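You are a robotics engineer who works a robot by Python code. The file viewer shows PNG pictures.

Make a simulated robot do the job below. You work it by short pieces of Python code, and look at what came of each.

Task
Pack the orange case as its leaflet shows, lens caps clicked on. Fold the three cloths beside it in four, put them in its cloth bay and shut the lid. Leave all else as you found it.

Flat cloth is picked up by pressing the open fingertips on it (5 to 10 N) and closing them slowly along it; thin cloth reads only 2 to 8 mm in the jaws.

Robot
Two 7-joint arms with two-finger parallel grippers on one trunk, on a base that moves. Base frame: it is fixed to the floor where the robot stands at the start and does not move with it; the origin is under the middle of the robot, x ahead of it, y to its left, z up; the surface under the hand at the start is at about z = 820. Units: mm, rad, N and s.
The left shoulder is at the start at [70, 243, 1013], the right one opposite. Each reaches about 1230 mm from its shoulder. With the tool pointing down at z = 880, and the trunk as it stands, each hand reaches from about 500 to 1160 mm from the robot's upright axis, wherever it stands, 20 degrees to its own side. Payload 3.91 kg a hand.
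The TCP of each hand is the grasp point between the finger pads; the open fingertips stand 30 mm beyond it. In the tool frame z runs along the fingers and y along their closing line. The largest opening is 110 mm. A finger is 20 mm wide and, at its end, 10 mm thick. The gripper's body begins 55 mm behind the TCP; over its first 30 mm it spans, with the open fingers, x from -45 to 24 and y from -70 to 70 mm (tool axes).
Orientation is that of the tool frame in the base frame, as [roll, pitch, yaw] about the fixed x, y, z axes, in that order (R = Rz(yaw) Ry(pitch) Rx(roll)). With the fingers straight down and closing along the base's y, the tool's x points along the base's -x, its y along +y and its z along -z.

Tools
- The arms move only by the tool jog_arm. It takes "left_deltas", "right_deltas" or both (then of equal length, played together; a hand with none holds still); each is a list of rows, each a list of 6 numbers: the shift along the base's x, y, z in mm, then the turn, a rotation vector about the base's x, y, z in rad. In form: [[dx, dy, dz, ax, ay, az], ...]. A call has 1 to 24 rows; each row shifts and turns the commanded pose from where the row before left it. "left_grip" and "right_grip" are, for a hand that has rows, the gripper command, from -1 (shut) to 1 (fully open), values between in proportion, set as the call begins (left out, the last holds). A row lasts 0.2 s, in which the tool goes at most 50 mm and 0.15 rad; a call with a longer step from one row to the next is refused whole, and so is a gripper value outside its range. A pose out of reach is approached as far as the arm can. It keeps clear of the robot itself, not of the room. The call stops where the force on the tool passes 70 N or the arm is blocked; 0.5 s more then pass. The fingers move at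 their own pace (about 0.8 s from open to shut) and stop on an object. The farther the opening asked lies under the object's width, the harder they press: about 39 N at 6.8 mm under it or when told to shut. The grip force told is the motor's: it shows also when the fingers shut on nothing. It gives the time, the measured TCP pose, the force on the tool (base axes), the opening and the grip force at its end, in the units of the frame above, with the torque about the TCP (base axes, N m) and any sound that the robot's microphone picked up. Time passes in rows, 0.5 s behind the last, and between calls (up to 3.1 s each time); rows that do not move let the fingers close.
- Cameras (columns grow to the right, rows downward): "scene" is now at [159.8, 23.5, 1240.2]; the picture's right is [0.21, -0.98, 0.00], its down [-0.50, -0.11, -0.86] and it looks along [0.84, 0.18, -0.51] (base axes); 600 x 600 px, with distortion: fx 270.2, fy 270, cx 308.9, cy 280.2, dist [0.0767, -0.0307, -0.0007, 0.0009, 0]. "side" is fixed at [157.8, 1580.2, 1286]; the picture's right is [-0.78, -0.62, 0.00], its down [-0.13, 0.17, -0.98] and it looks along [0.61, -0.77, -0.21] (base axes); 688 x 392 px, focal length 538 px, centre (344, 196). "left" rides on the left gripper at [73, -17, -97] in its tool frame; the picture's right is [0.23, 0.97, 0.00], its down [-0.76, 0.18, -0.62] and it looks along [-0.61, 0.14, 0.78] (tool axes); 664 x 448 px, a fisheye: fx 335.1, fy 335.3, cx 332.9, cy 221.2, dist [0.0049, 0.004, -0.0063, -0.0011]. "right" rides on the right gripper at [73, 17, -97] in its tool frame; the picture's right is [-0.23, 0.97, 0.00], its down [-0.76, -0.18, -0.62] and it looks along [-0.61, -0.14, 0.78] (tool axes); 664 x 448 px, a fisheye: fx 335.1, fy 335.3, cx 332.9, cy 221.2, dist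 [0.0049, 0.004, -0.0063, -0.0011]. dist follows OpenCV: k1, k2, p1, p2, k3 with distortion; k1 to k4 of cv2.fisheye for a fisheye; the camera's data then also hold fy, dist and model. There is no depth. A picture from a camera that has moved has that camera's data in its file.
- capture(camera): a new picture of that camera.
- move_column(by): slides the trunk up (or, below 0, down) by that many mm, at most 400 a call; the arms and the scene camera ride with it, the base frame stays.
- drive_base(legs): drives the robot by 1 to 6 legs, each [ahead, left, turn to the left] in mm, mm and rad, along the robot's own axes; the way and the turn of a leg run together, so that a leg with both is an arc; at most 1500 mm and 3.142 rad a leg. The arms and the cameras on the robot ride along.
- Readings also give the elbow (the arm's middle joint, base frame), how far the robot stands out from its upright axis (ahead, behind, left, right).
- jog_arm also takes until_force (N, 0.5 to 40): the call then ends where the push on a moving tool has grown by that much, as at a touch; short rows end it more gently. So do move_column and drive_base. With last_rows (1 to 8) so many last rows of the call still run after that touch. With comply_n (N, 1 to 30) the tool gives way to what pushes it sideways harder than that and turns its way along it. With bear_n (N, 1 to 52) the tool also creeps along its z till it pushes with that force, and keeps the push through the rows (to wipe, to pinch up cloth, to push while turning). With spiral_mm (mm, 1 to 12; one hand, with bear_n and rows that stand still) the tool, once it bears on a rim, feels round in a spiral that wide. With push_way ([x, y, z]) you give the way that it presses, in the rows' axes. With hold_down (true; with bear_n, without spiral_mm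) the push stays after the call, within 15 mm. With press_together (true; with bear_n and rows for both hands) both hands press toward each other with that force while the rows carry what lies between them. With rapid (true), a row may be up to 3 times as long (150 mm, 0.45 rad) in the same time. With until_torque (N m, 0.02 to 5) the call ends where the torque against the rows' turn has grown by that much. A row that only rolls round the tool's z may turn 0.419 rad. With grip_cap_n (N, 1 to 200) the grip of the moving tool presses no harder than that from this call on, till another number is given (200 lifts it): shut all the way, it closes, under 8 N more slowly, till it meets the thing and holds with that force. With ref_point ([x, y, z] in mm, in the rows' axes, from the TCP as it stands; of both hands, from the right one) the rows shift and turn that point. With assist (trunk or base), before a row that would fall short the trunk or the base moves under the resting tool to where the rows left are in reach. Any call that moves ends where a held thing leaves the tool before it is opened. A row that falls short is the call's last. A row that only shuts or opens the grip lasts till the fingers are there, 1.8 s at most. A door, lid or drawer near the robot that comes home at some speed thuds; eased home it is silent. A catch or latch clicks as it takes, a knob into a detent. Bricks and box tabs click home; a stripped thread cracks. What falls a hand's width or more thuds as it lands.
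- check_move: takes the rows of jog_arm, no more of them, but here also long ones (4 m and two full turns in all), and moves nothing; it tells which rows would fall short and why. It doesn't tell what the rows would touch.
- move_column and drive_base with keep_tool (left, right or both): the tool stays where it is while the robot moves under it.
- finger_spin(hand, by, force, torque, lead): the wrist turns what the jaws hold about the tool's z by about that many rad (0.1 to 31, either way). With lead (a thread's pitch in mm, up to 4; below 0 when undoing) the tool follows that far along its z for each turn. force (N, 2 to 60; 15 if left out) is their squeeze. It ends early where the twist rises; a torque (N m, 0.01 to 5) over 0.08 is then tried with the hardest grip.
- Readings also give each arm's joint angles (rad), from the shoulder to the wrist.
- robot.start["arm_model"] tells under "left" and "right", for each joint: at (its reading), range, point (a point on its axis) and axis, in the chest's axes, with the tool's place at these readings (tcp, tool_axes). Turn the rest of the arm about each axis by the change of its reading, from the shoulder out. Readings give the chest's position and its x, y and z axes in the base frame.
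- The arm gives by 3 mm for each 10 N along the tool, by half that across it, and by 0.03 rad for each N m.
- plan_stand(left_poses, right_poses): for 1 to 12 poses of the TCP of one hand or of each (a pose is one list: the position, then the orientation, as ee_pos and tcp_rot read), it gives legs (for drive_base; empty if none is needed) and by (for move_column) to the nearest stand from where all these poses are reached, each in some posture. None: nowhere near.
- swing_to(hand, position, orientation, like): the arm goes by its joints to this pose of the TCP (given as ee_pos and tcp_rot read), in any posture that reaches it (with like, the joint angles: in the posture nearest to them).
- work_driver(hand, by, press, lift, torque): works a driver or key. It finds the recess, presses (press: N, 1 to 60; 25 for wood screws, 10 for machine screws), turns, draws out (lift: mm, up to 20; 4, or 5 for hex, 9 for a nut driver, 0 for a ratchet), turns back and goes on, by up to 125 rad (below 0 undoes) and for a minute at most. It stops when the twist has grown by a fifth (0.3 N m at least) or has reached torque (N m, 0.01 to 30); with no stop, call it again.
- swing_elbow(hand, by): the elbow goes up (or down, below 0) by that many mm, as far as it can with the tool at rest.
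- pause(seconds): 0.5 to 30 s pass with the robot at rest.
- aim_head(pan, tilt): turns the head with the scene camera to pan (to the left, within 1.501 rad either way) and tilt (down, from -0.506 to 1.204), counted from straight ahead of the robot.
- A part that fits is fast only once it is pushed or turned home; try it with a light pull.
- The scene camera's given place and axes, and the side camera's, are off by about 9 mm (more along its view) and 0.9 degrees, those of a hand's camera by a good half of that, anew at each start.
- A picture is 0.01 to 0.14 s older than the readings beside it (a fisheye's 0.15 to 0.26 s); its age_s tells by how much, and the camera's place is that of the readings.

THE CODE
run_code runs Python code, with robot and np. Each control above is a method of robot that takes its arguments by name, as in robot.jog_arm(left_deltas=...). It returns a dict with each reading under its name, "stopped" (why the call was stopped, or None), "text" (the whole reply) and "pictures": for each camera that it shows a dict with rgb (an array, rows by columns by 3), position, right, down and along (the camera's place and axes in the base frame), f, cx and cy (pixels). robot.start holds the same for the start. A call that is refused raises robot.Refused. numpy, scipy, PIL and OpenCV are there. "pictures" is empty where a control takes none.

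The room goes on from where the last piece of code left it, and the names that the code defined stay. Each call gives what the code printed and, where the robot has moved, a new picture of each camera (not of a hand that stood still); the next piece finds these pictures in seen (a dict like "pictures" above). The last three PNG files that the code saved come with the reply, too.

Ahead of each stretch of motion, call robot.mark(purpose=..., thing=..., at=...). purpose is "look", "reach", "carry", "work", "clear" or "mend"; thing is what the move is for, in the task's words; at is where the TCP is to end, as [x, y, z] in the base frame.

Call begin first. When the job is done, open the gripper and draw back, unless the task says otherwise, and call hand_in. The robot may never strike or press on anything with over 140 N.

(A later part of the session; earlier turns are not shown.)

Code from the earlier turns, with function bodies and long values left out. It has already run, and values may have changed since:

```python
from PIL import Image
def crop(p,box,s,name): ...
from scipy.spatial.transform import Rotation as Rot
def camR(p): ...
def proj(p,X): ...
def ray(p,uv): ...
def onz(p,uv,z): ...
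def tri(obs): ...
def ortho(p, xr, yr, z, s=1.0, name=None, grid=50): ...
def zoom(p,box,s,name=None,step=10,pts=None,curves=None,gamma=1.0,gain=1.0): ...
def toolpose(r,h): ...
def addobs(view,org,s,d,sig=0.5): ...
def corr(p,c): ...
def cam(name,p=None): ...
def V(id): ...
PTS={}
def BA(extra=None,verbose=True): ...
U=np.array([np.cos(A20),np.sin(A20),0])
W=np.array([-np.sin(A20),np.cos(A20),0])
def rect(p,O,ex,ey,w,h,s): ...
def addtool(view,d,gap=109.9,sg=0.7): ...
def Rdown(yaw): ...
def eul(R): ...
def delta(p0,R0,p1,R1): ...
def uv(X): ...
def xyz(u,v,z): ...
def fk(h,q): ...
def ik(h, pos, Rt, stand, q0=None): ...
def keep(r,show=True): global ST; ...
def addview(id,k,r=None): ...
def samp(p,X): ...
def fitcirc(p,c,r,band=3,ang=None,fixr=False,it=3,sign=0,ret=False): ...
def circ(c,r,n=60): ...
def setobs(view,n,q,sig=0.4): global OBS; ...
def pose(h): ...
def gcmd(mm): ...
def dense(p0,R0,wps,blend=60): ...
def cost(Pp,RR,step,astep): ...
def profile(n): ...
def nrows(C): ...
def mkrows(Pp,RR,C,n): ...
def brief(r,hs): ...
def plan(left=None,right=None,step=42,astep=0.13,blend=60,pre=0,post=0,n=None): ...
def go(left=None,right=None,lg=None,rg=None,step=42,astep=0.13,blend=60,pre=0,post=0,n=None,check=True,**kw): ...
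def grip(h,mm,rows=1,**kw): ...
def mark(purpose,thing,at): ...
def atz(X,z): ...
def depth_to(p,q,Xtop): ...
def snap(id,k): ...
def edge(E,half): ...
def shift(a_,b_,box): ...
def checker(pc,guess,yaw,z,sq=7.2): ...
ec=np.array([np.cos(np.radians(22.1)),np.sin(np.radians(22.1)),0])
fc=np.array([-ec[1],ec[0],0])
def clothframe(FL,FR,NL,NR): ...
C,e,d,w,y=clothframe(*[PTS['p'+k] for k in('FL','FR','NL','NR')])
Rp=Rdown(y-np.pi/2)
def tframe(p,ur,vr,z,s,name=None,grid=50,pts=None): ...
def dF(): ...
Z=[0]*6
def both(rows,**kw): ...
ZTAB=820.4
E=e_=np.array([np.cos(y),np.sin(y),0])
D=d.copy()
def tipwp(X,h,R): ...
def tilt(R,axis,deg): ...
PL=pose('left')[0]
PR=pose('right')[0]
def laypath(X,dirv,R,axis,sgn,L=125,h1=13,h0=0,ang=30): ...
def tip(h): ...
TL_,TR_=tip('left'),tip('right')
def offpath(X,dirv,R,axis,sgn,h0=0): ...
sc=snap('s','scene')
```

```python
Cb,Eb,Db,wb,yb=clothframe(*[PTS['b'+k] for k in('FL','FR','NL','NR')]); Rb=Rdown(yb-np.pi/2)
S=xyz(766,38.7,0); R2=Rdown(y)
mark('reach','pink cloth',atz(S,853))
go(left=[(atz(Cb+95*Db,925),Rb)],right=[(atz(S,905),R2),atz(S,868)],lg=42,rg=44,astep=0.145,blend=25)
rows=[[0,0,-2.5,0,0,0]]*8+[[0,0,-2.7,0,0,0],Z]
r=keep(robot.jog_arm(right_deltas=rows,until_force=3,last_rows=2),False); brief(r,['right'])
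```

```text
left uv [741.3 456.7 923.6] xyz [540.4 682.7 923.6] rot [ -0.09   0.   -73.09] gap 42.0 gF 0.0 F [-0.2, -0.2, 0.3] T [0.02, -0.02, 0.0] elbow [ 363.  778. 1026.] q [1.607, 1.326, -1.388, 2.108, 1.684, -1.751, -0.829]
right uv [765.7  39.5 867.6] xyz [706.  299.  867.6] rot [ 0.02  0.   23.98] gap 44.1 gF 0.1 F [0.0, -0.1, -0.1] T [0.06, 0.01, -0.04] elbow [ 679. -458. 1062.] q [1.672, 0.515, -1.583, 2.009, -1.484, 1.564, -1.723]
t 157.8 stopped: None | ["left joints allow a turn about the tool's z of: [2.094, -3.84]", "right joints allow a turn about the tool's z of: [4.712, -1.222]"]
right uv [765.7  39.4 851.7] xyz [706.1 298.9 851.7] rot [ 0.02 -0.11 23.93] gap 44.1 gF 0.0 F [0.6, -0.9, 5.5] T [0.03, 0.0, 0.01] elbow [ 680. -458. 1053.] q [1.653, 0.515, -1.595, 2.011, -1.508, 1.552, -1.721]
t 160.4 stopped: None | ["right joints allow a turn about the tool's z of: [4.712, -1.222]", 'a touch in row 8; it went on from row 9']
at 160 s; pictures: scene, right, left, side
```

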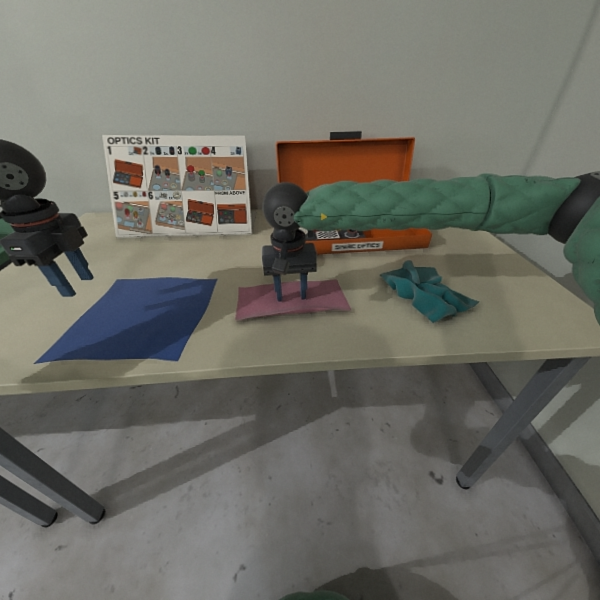

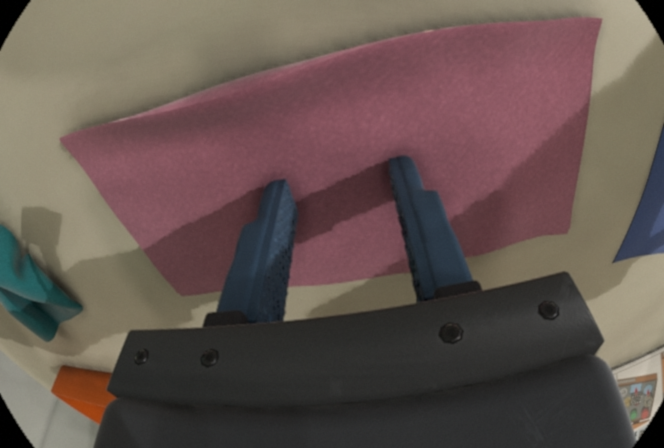

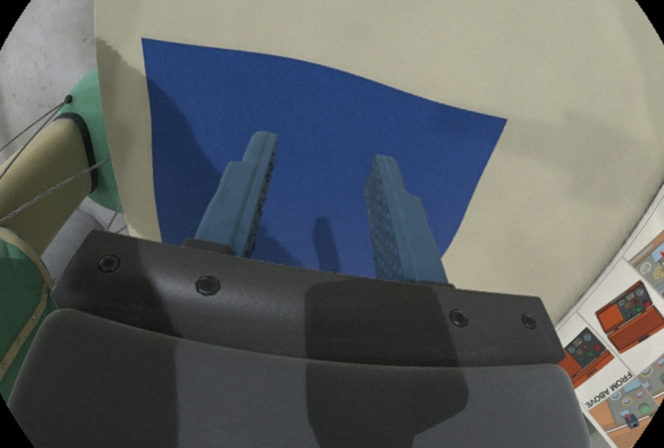

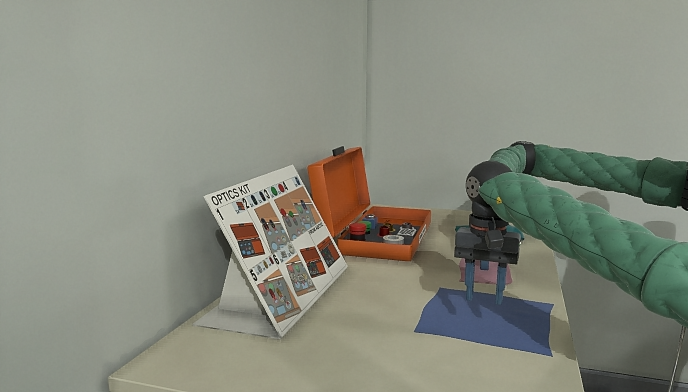

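```python
r35=addview('right35','right')
mark('work','pink cloth',atz(S,852))
r=keep(robot.jog_arm(right_deltas=[[0,0,-0.8,0,0,0]]+[Z]*7,right_grip=-1,grip_cap_n=7.5),False); brief(r,['right'])
r36=snap('right36','right')
Image.fromarray(np.vstack([tframe(q,(680,860),(-120,200),822,3.5) for q in(r35,r36)])).save('a.png')
```

```text
right uv [766.   39.8 851.7] xyz [706.2 299.4 851.7] rot [ 0.09  0.   23.93] gap 7.0 gF 5.4 F [-0.1, 0.3, 8.6] T [0.01, 0.02, 0.0] elbow [ 680. -458. 1052.] q [1.653, 0.515, -1.593, 2.009, -1.506, 1.552, -1.721]
t 165.0 stopped: None | ["right joints allow a turn about the tool's z of: [4.712, -1.222]"]
at 165 s; pictures: scene, right, side, a.png
```

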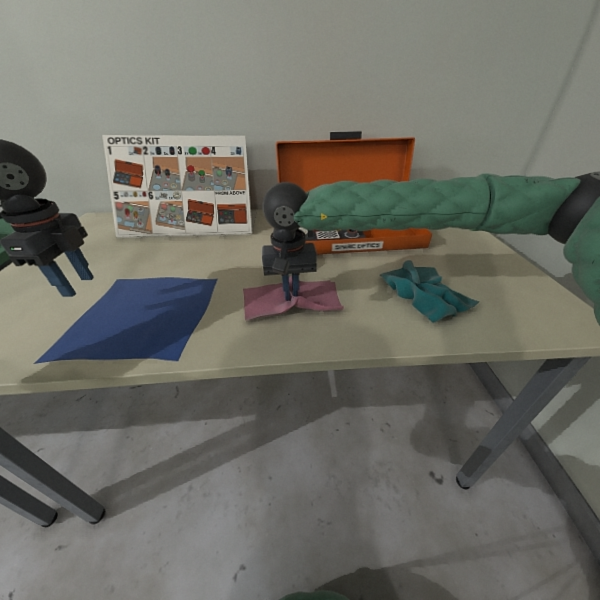

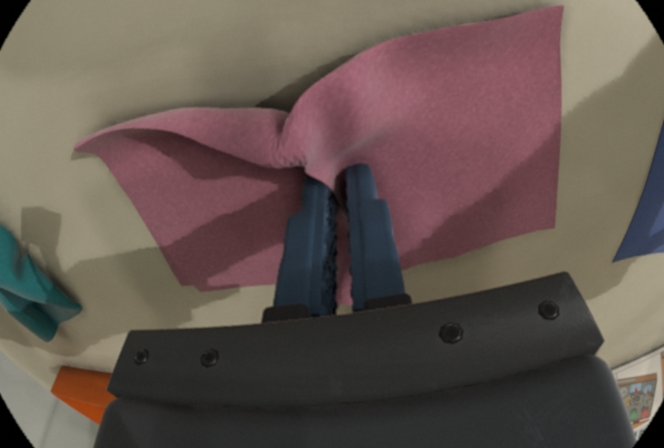

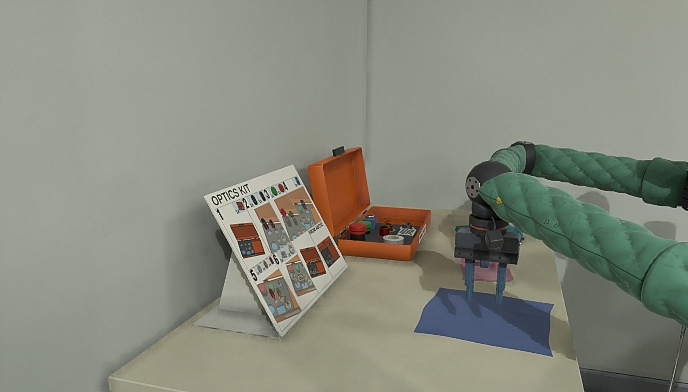

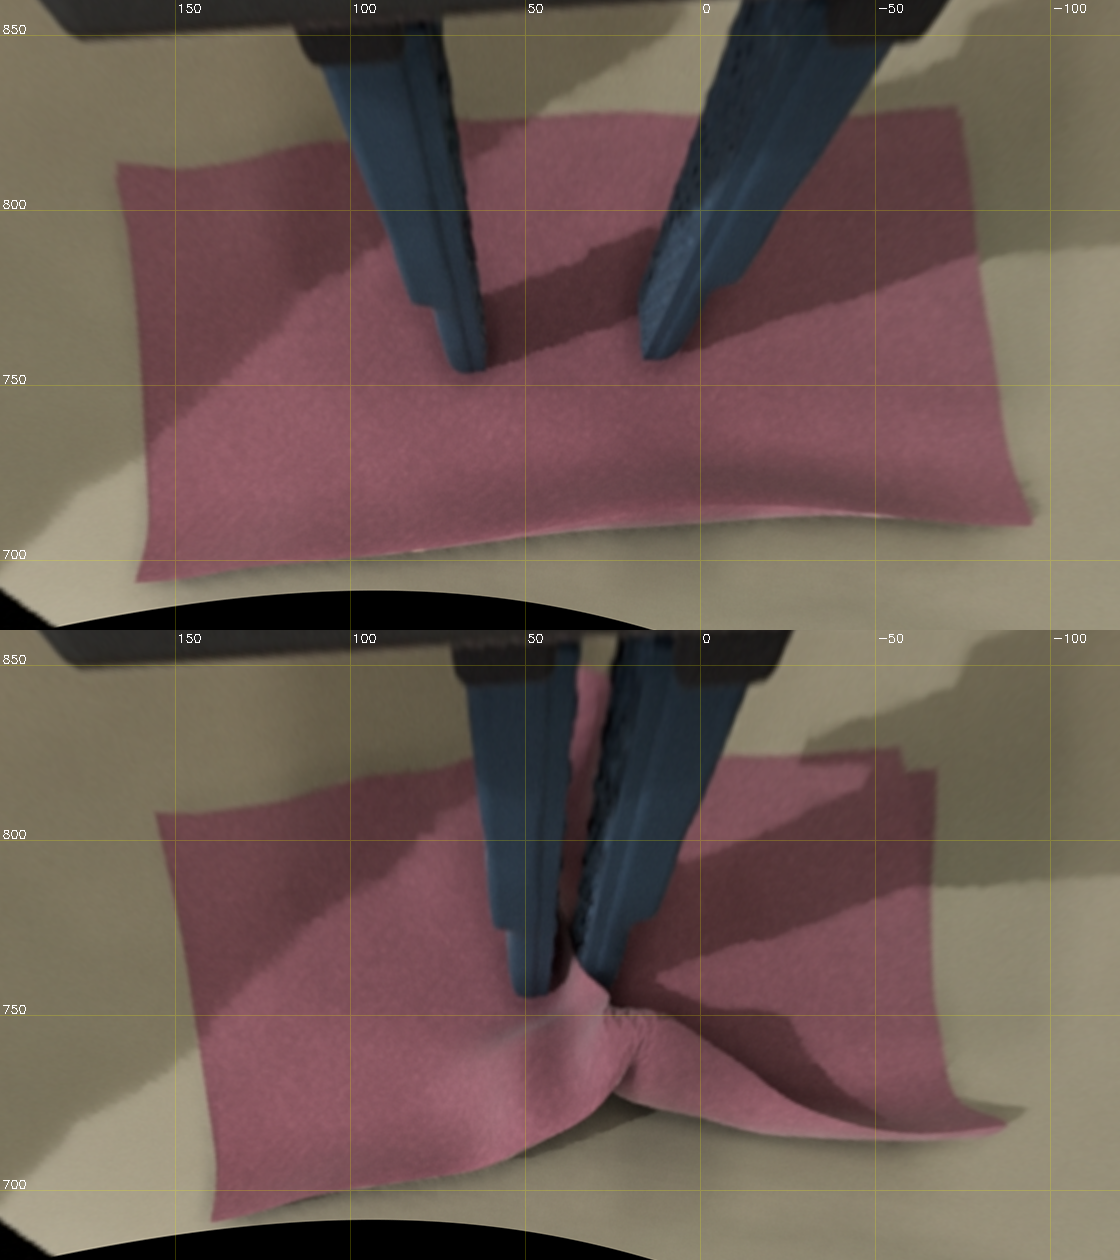

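```python
r=grip('right',0,rows=3,grip_cap_n=18)
p,R=pose('right')
mark('carry','pink cloth',atz(p,1010))
go(right=[tipwp(p,160,R2)],step=22,post=2)
zoom(snap('s','side'),(420,150,580,310),6,'a.png');zoom(snap('s','scene'),(220,160,380,330),6,'b.png');
```

```text
right uv [766.1  39.7 851.7] xyz [706.3 299.3 851.7] rot [ 0.02  0.   23.93] gap 1.8 gF 38.8 F [-0.2, 0.1, 8.7] T [-0.01, 0.02, 0.01] elbow [ 680. -458. 1052.] q [1.653, 0.515, -1.593, 2.009, -1.506, 1.552, -1.721]
t 165.9 stopped: None | ["right joints allow a turn about the tool's z of: [4.712, -1.222]"]
right uv [ 766.3   38.4 1007.6] xyz [ 706.9  298.2 1007.6] rot [ 0.02  0.   23.93] gap 2.1 gF 19.7 F [-0.1, 0.2, -0.2] T [-0.02, -0.02, 0.0] elbow [ 670. -452. 1131.] q [1.806, 0.504, -1.464, 1.946, -1.304, 1.693, -1.744]
t 169.3 stopped: None | ["right joints allow a turn about the tool's z of: [5.411, -1.222]"]
at 170 s; pictures: scene, right, side, a.png, b.png
```

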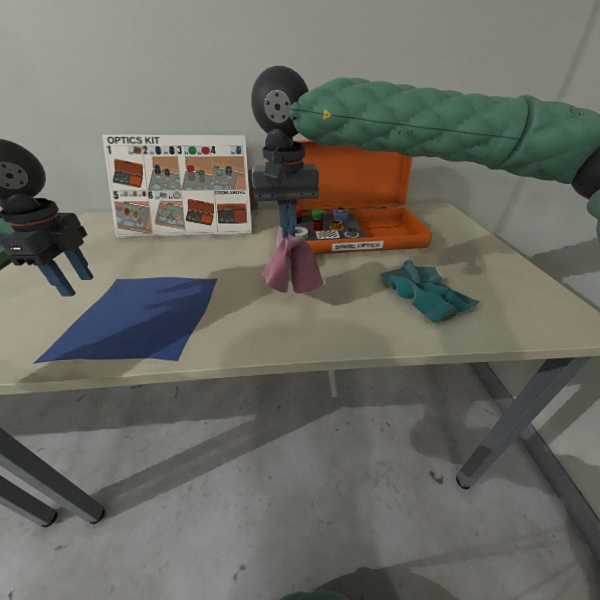

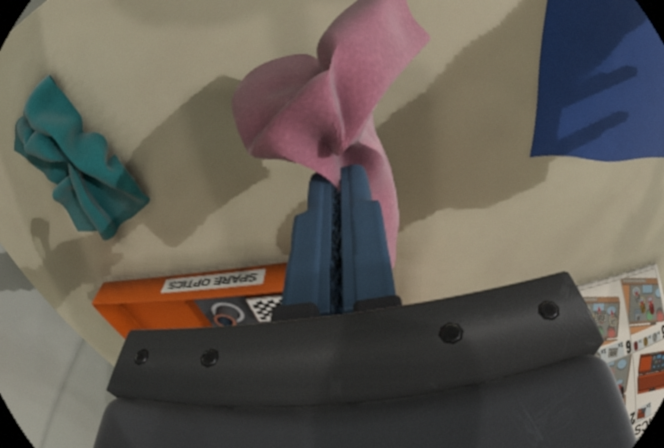

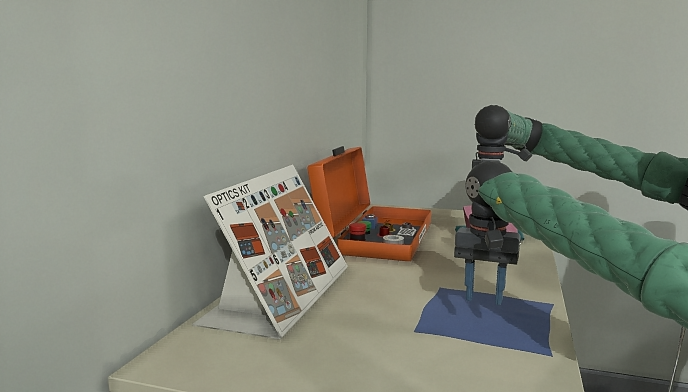

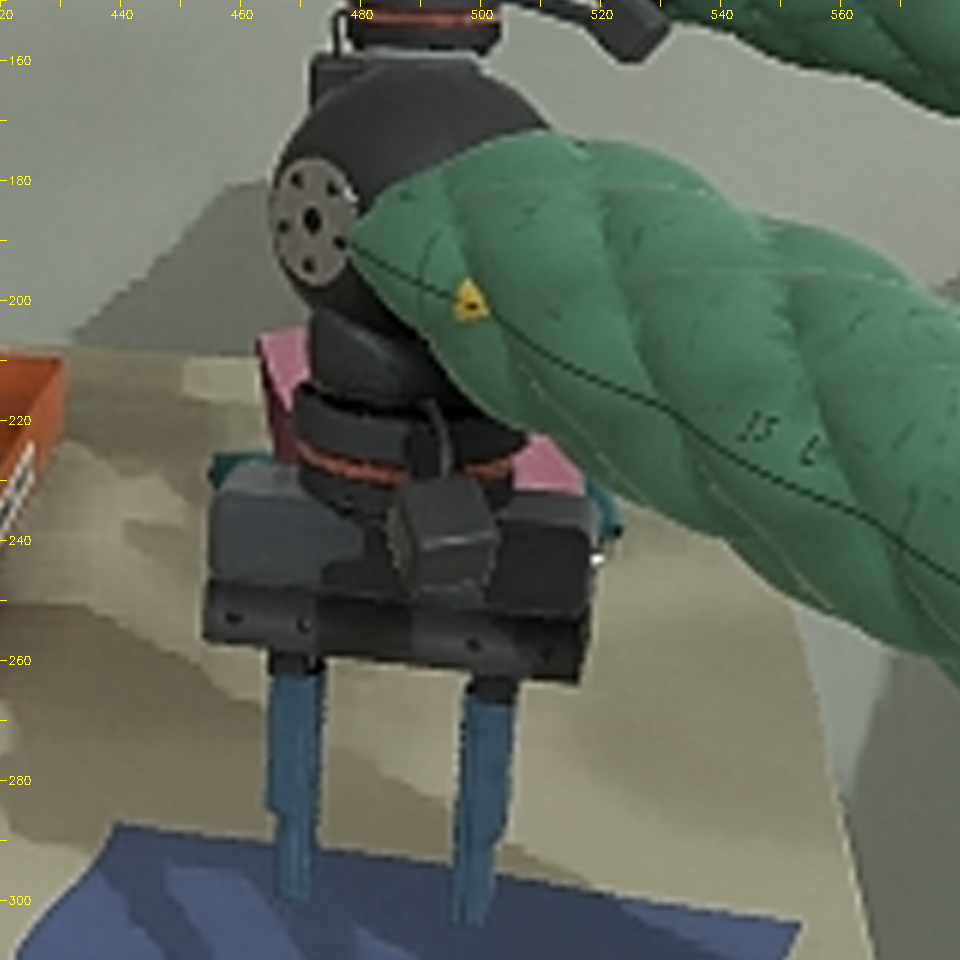

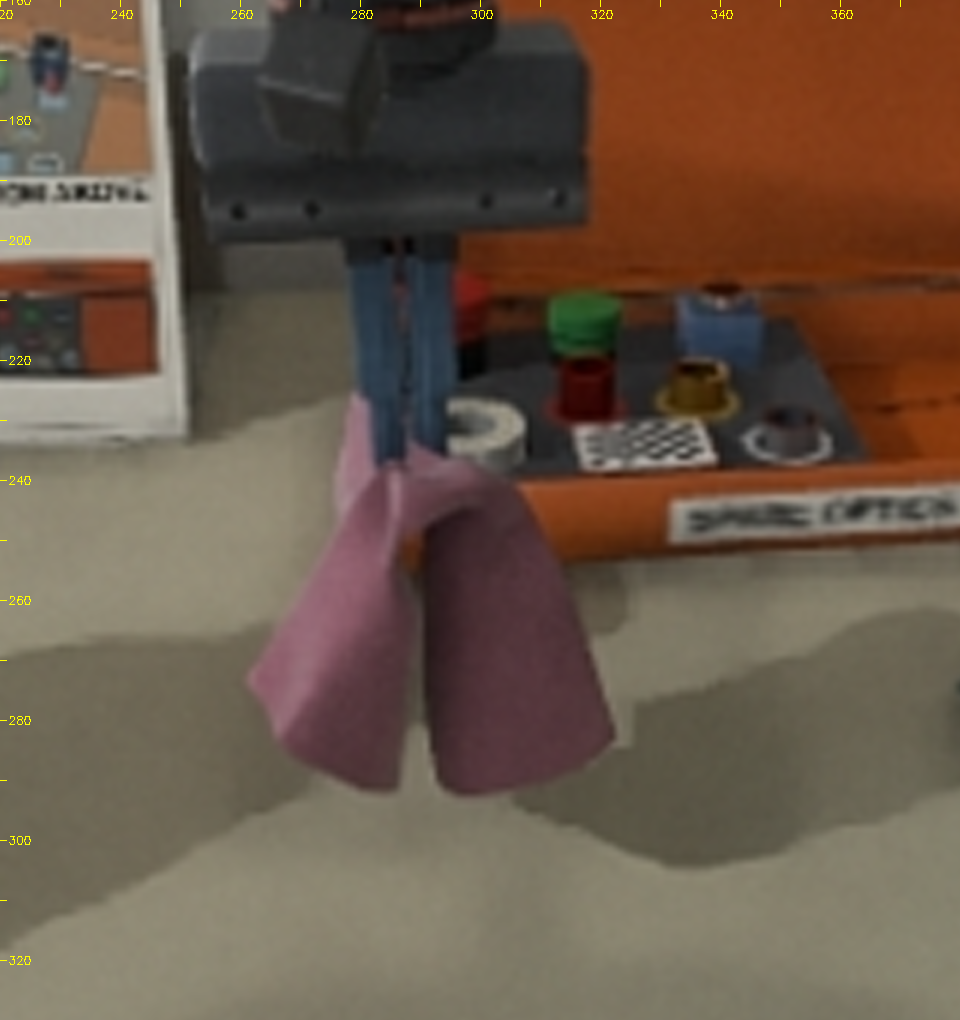

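```python
zoom(snap('right37','right'),(210,0,450,280),5,'a.png',gamma=0.9)
zoom(snap('scene2','scene'),(250,215,335,305),12,'b.png',gamma=0.7)
zoom(r36,(240,80,420,320),6,'c.png',gamma=0.8)
```

```text
at 170 s; pictures: a.png, b.png, c.png
```

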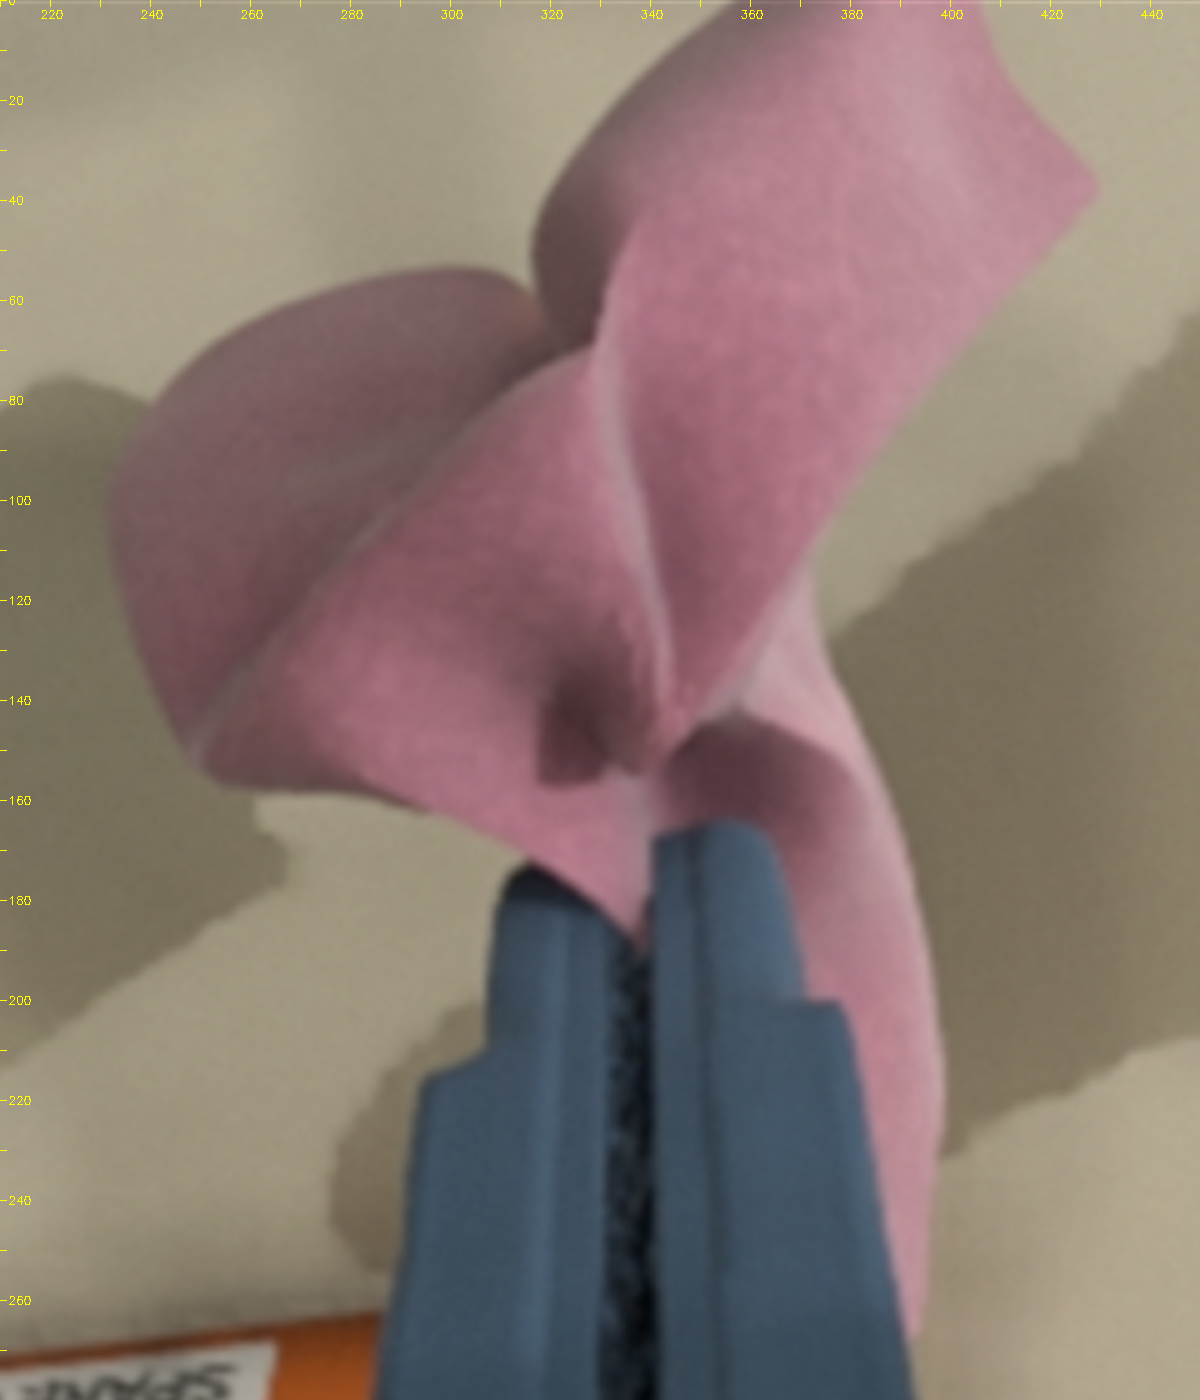

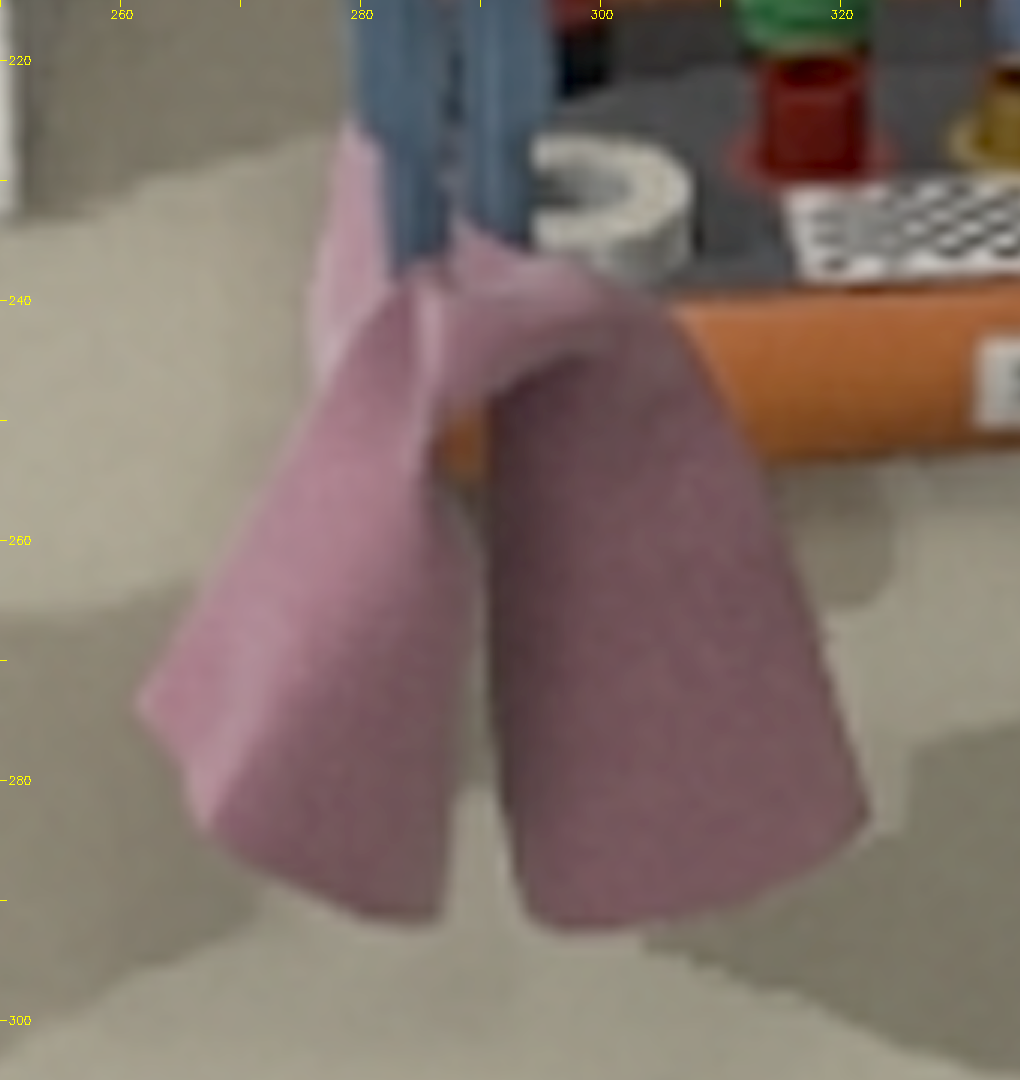

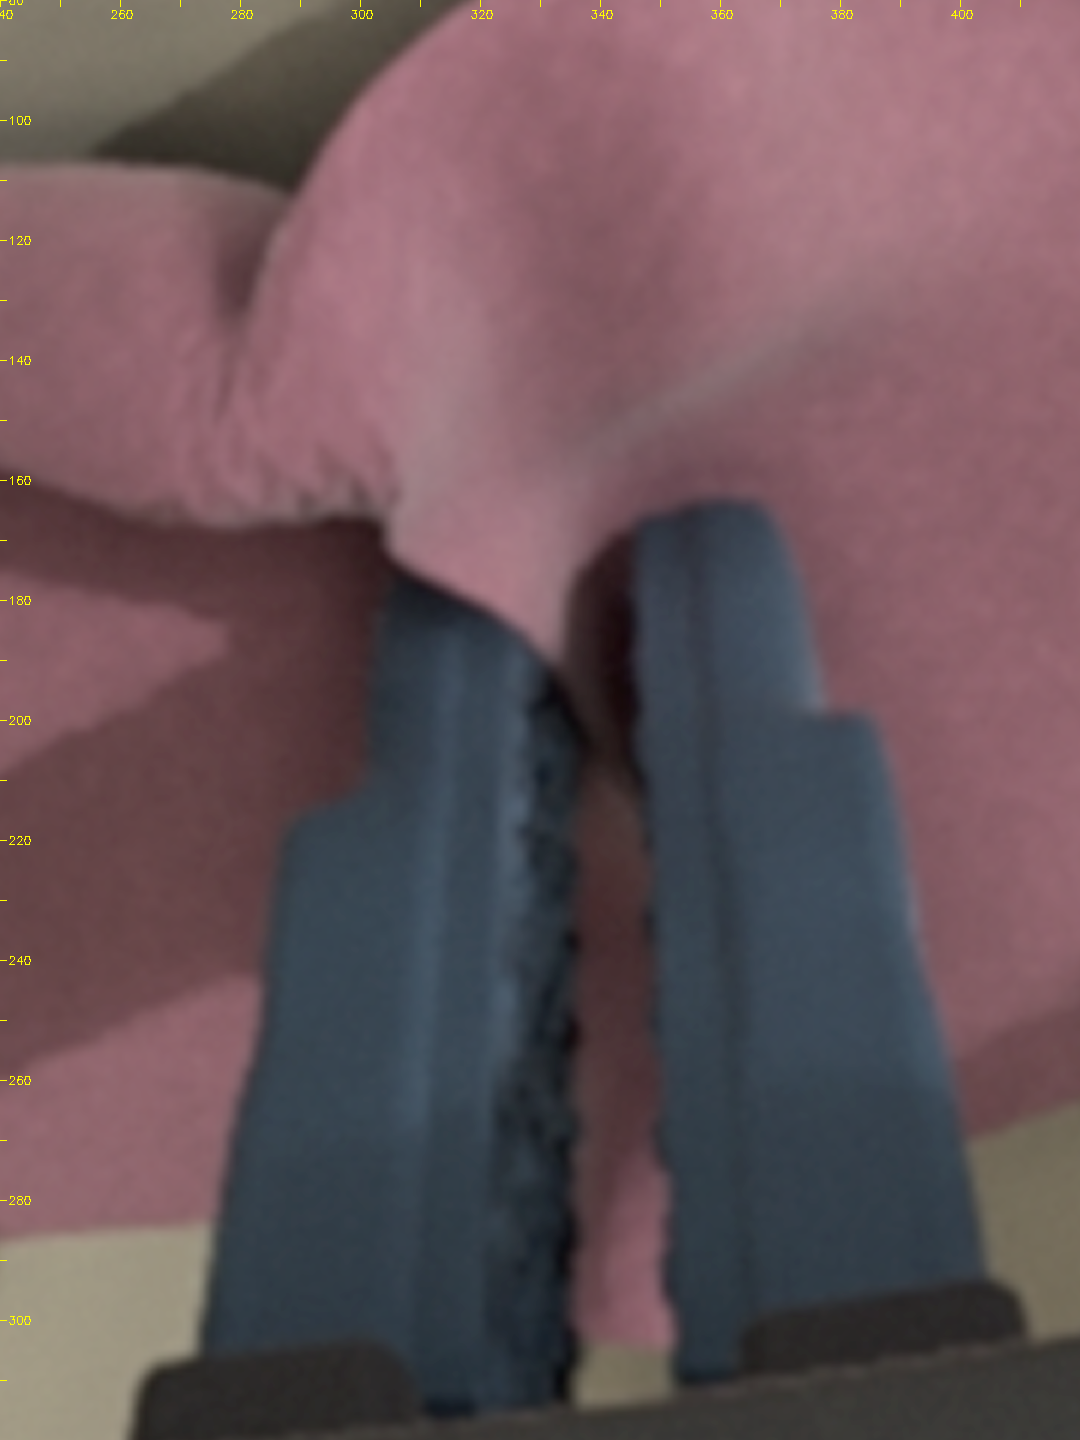

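```python
def ab(X): X=np.asarray(X,float); return np.stack([X@ec,X@fc,X[...,2]],-1)
def cxyz(a_,b_,z): return a_*ec+b_*fc+np.array([0,0,z])
def cframe(p,ar,br,z,s,name=None,grid=20,pts=None):
    global U,W
    U0,W0=U,W; U,W=ec,fc
    try: return tframe(p,ar,br,z,s,name,grid,pts)
    finally: U,W=U0,W0
r1=V('right1'); r26=V('right26')
# rim height by triangulating the front right outer corner
X=tri([(r1,np.array([657,836])/4.4+[70,0]),(V('right23'),(31,178)),(V('right0'),np.array([505,908])/4+[340,0])]); print(ab(X[0]),X[1])
Image.fromarray(np.hstack([cframe(q,(940,1200),(-440,-160),863,2.8) for q in(r1,r26)])).save('a.png')
Image.fromarray(np.hstack([cframe(q,(940,1200),(-440,-160),853.3,2.8) for q in(V('right23'),V('left4'))])).save('b.png')
```

```text
[ 961.74 -412.02  848.13] [array([-0.6, -5.4]), array([  4.8, -10.1]), array([1.3, 9.3])]
at 170 s; pictures: a.png, b.png
```

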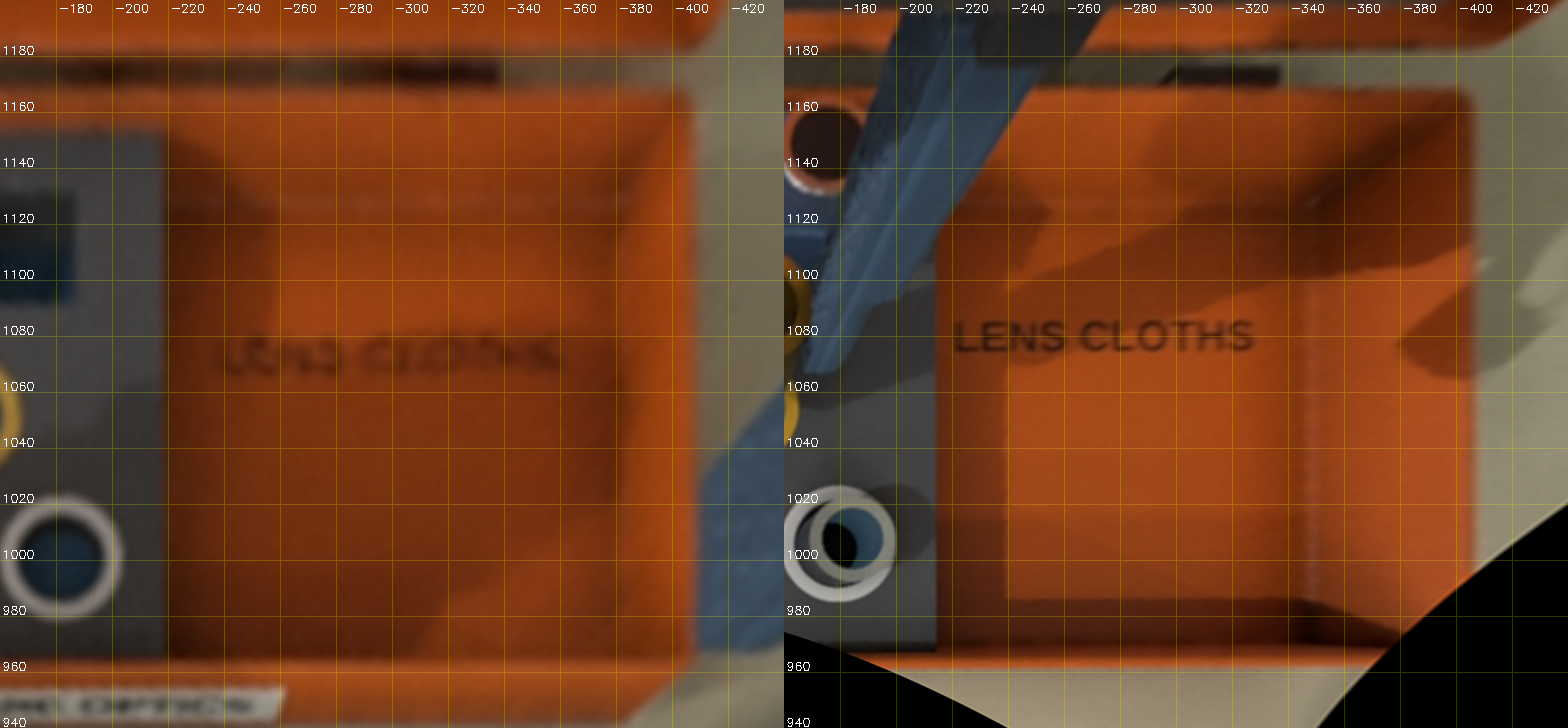

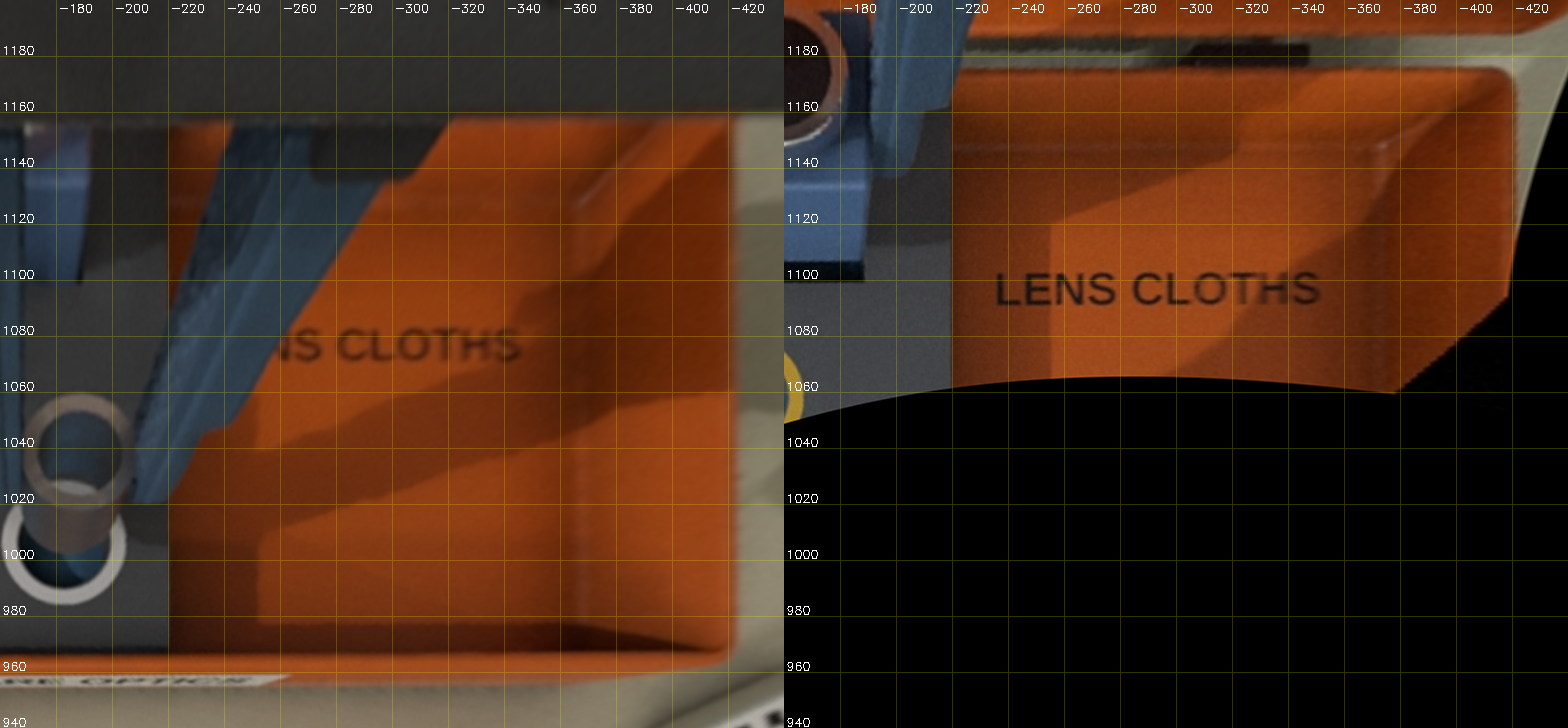

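```python
RB=Rdown(np.radians(22.1))
def twp(a_,b_,z,deg=0): 
    R=tilt(RB,ec,-deg); return (cxyz(a_,b_,z)-R@np.array([0,0,30.]),R)
print(twp(1058,-268,842,20)[1][:,2]@fc)
AB=1057
mark('carry','pink cloth',twp(AB,-268,843,20)[0])
go(right=[twp(900,-260,995),twp(AB-10,-455,990),twp(AB,-462,945,3)],step=32,blend=70)
s_a=snap('s1','right'); s_b=snap('s2','scene')
go(right=[twp(AB,-405,915,12),twp(AB,-335,882,18),twp(AB,-268,843,20)],step=16,blend=30,post=1)
zoom(snap('right38','right'),(60,20,440,320),3.4,'a.png',gamma=0.8)
zoom(snap('s','scene'),(330,150,470,270),8,'b.png',gamma=0.8)
zoom(s_b,(380,150,520,280),7,'c.png',gamma=0.8)
```

```text
-0.3420201433256687
right uv [1073.2 -421.4  975.5] xyz [1152.6  -28.9  975.5] rot [-2.9   0.11 22.21] gap 2.1 gF 19.7 F [-0.3, -0.1, -0.2] T [0.01, -0.03, 0.01] elbow [ 598. -576. 1083.] q [1.737, 0.775, -1.541, 1.187, -1.566, 1.763, -2.777]
t 174.5 stopped: None | ["right joints allow a turn about the tool's z of: [5.76, -0.175]"]
right uv [1065.4 -218.5  870.9] xyz [1075.9  159.1  870.9] rot [-19.57   0.    22.09] gap 2.1 gF 20.0 F [0.1, -0.1, 0.0] T [-0.03, 0.01, 0.01] elbow [ 669. -478. 1063.] q [1.684, 0.555, -1.67, 1.333, -1.731, 1.773, -2.433]
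t 178.6 stopped: None | ["right joints allow a turn about the tool's z of: [5.411, -0.524]"]
at 179 s; pictures: scene, right, side, a.png, b.png, c.png
```

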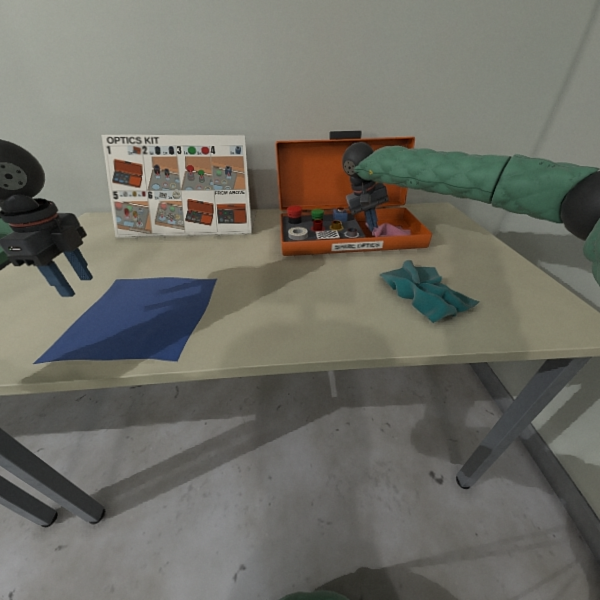

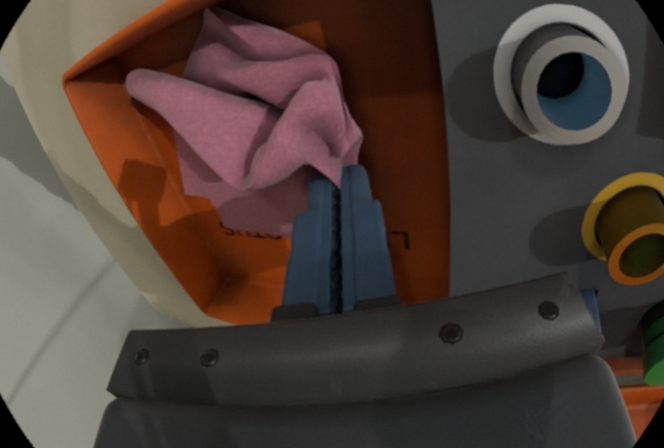

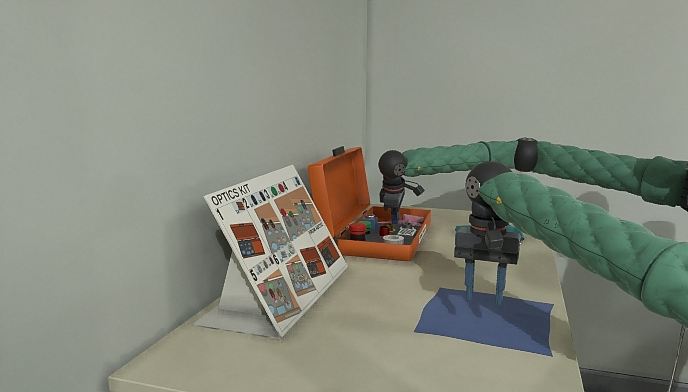

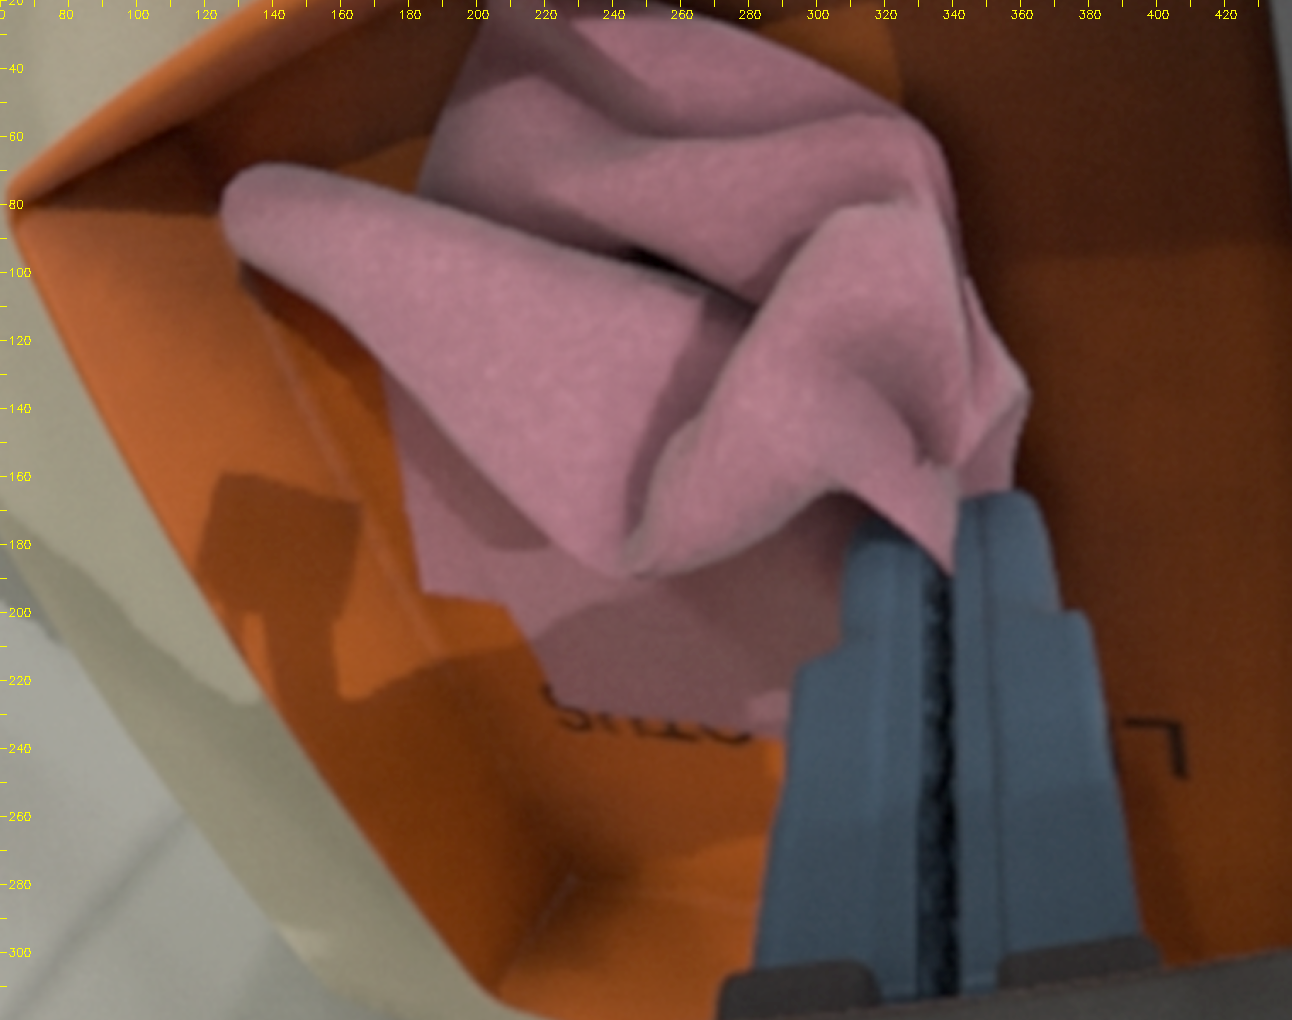

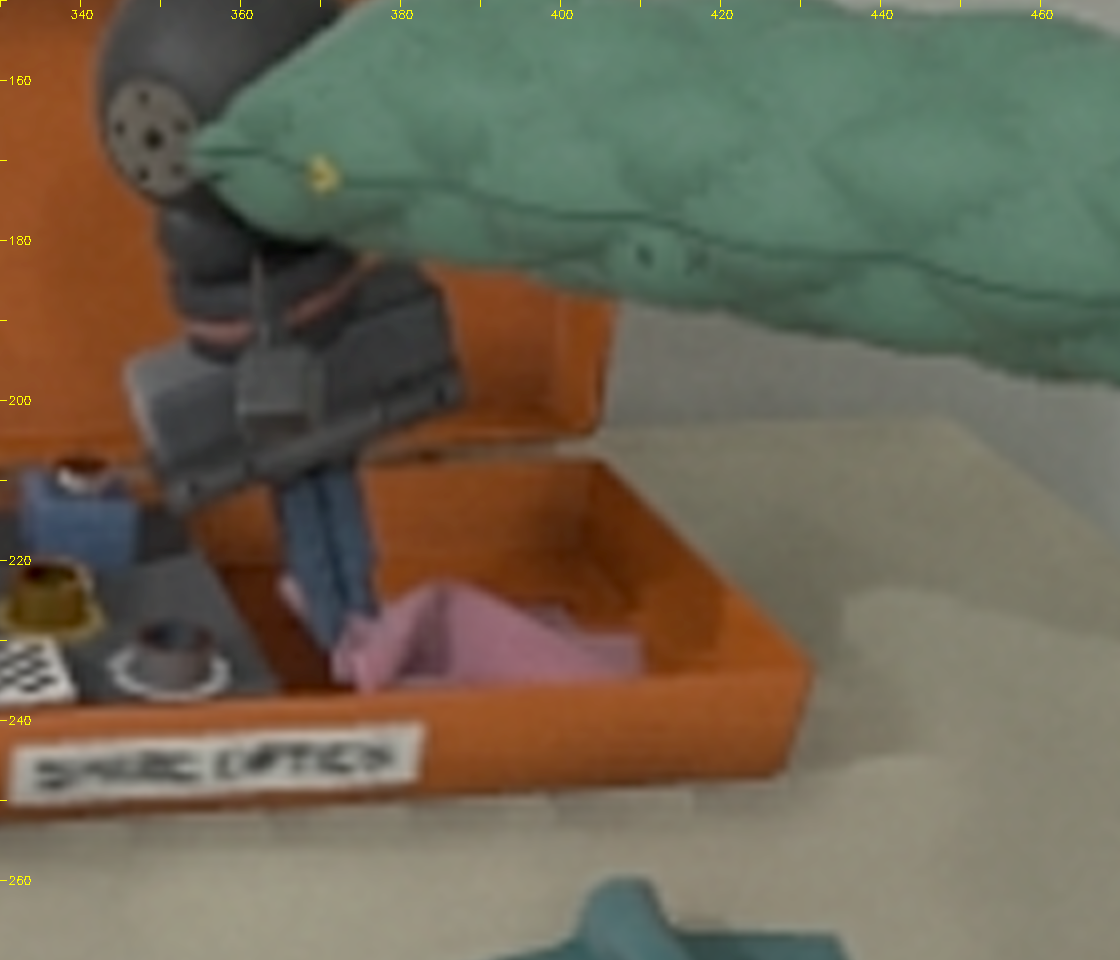

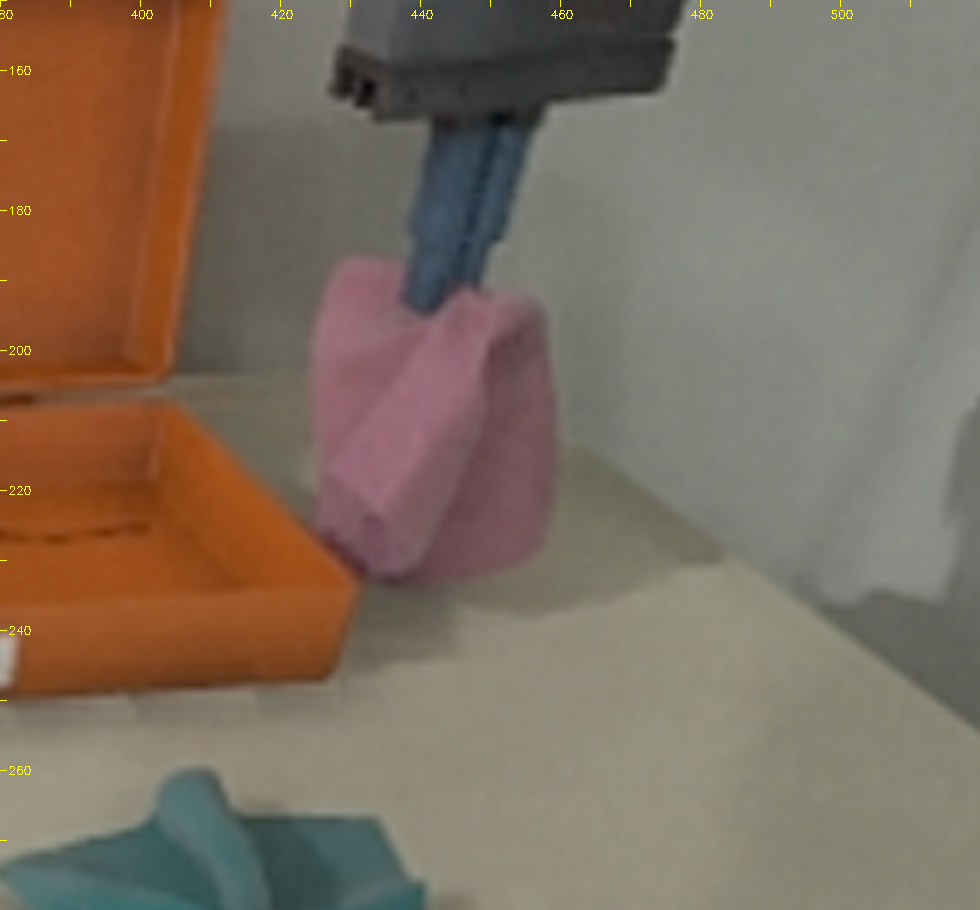

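```python
mark('mend','pink cloth',atz(S,1005))
go(right=[twp(AB,-300,900,10),twp(AB-10,-305,995,0),tipwp(S+E*40-D*60,170,R2),tipwp(S,150,R2)],step=30,blend=50,post=2)
zoom(snap('right39','right'),(190,0,470,280),4,'a.png',gamma=0.9)
zoom(snap('scene3','scene'),(245,215,335,310),11,'b.png',gamma=0.7)
```

```text
right uv [ 766.3   38.3 1000.5] xyz [ 707.   298.1 1000.5] rot [-0.61  0.11 23.7 ] gap 2.1 gF 20.1 F [0.1, 0.1, -0.1] T [-0.02, 0.01, 0.0] elbow [ 674. -451. 1118.] q [1.773, 0.499, -1.442, 1.95, -1.328, 1.719, -1.731]
t 183.3 stopped: None | ["right joints allow a turn about the tool's z of: [5.411, -1.222]"]
at 184 s; pictures: scene, right, side, a.png, b.png
```

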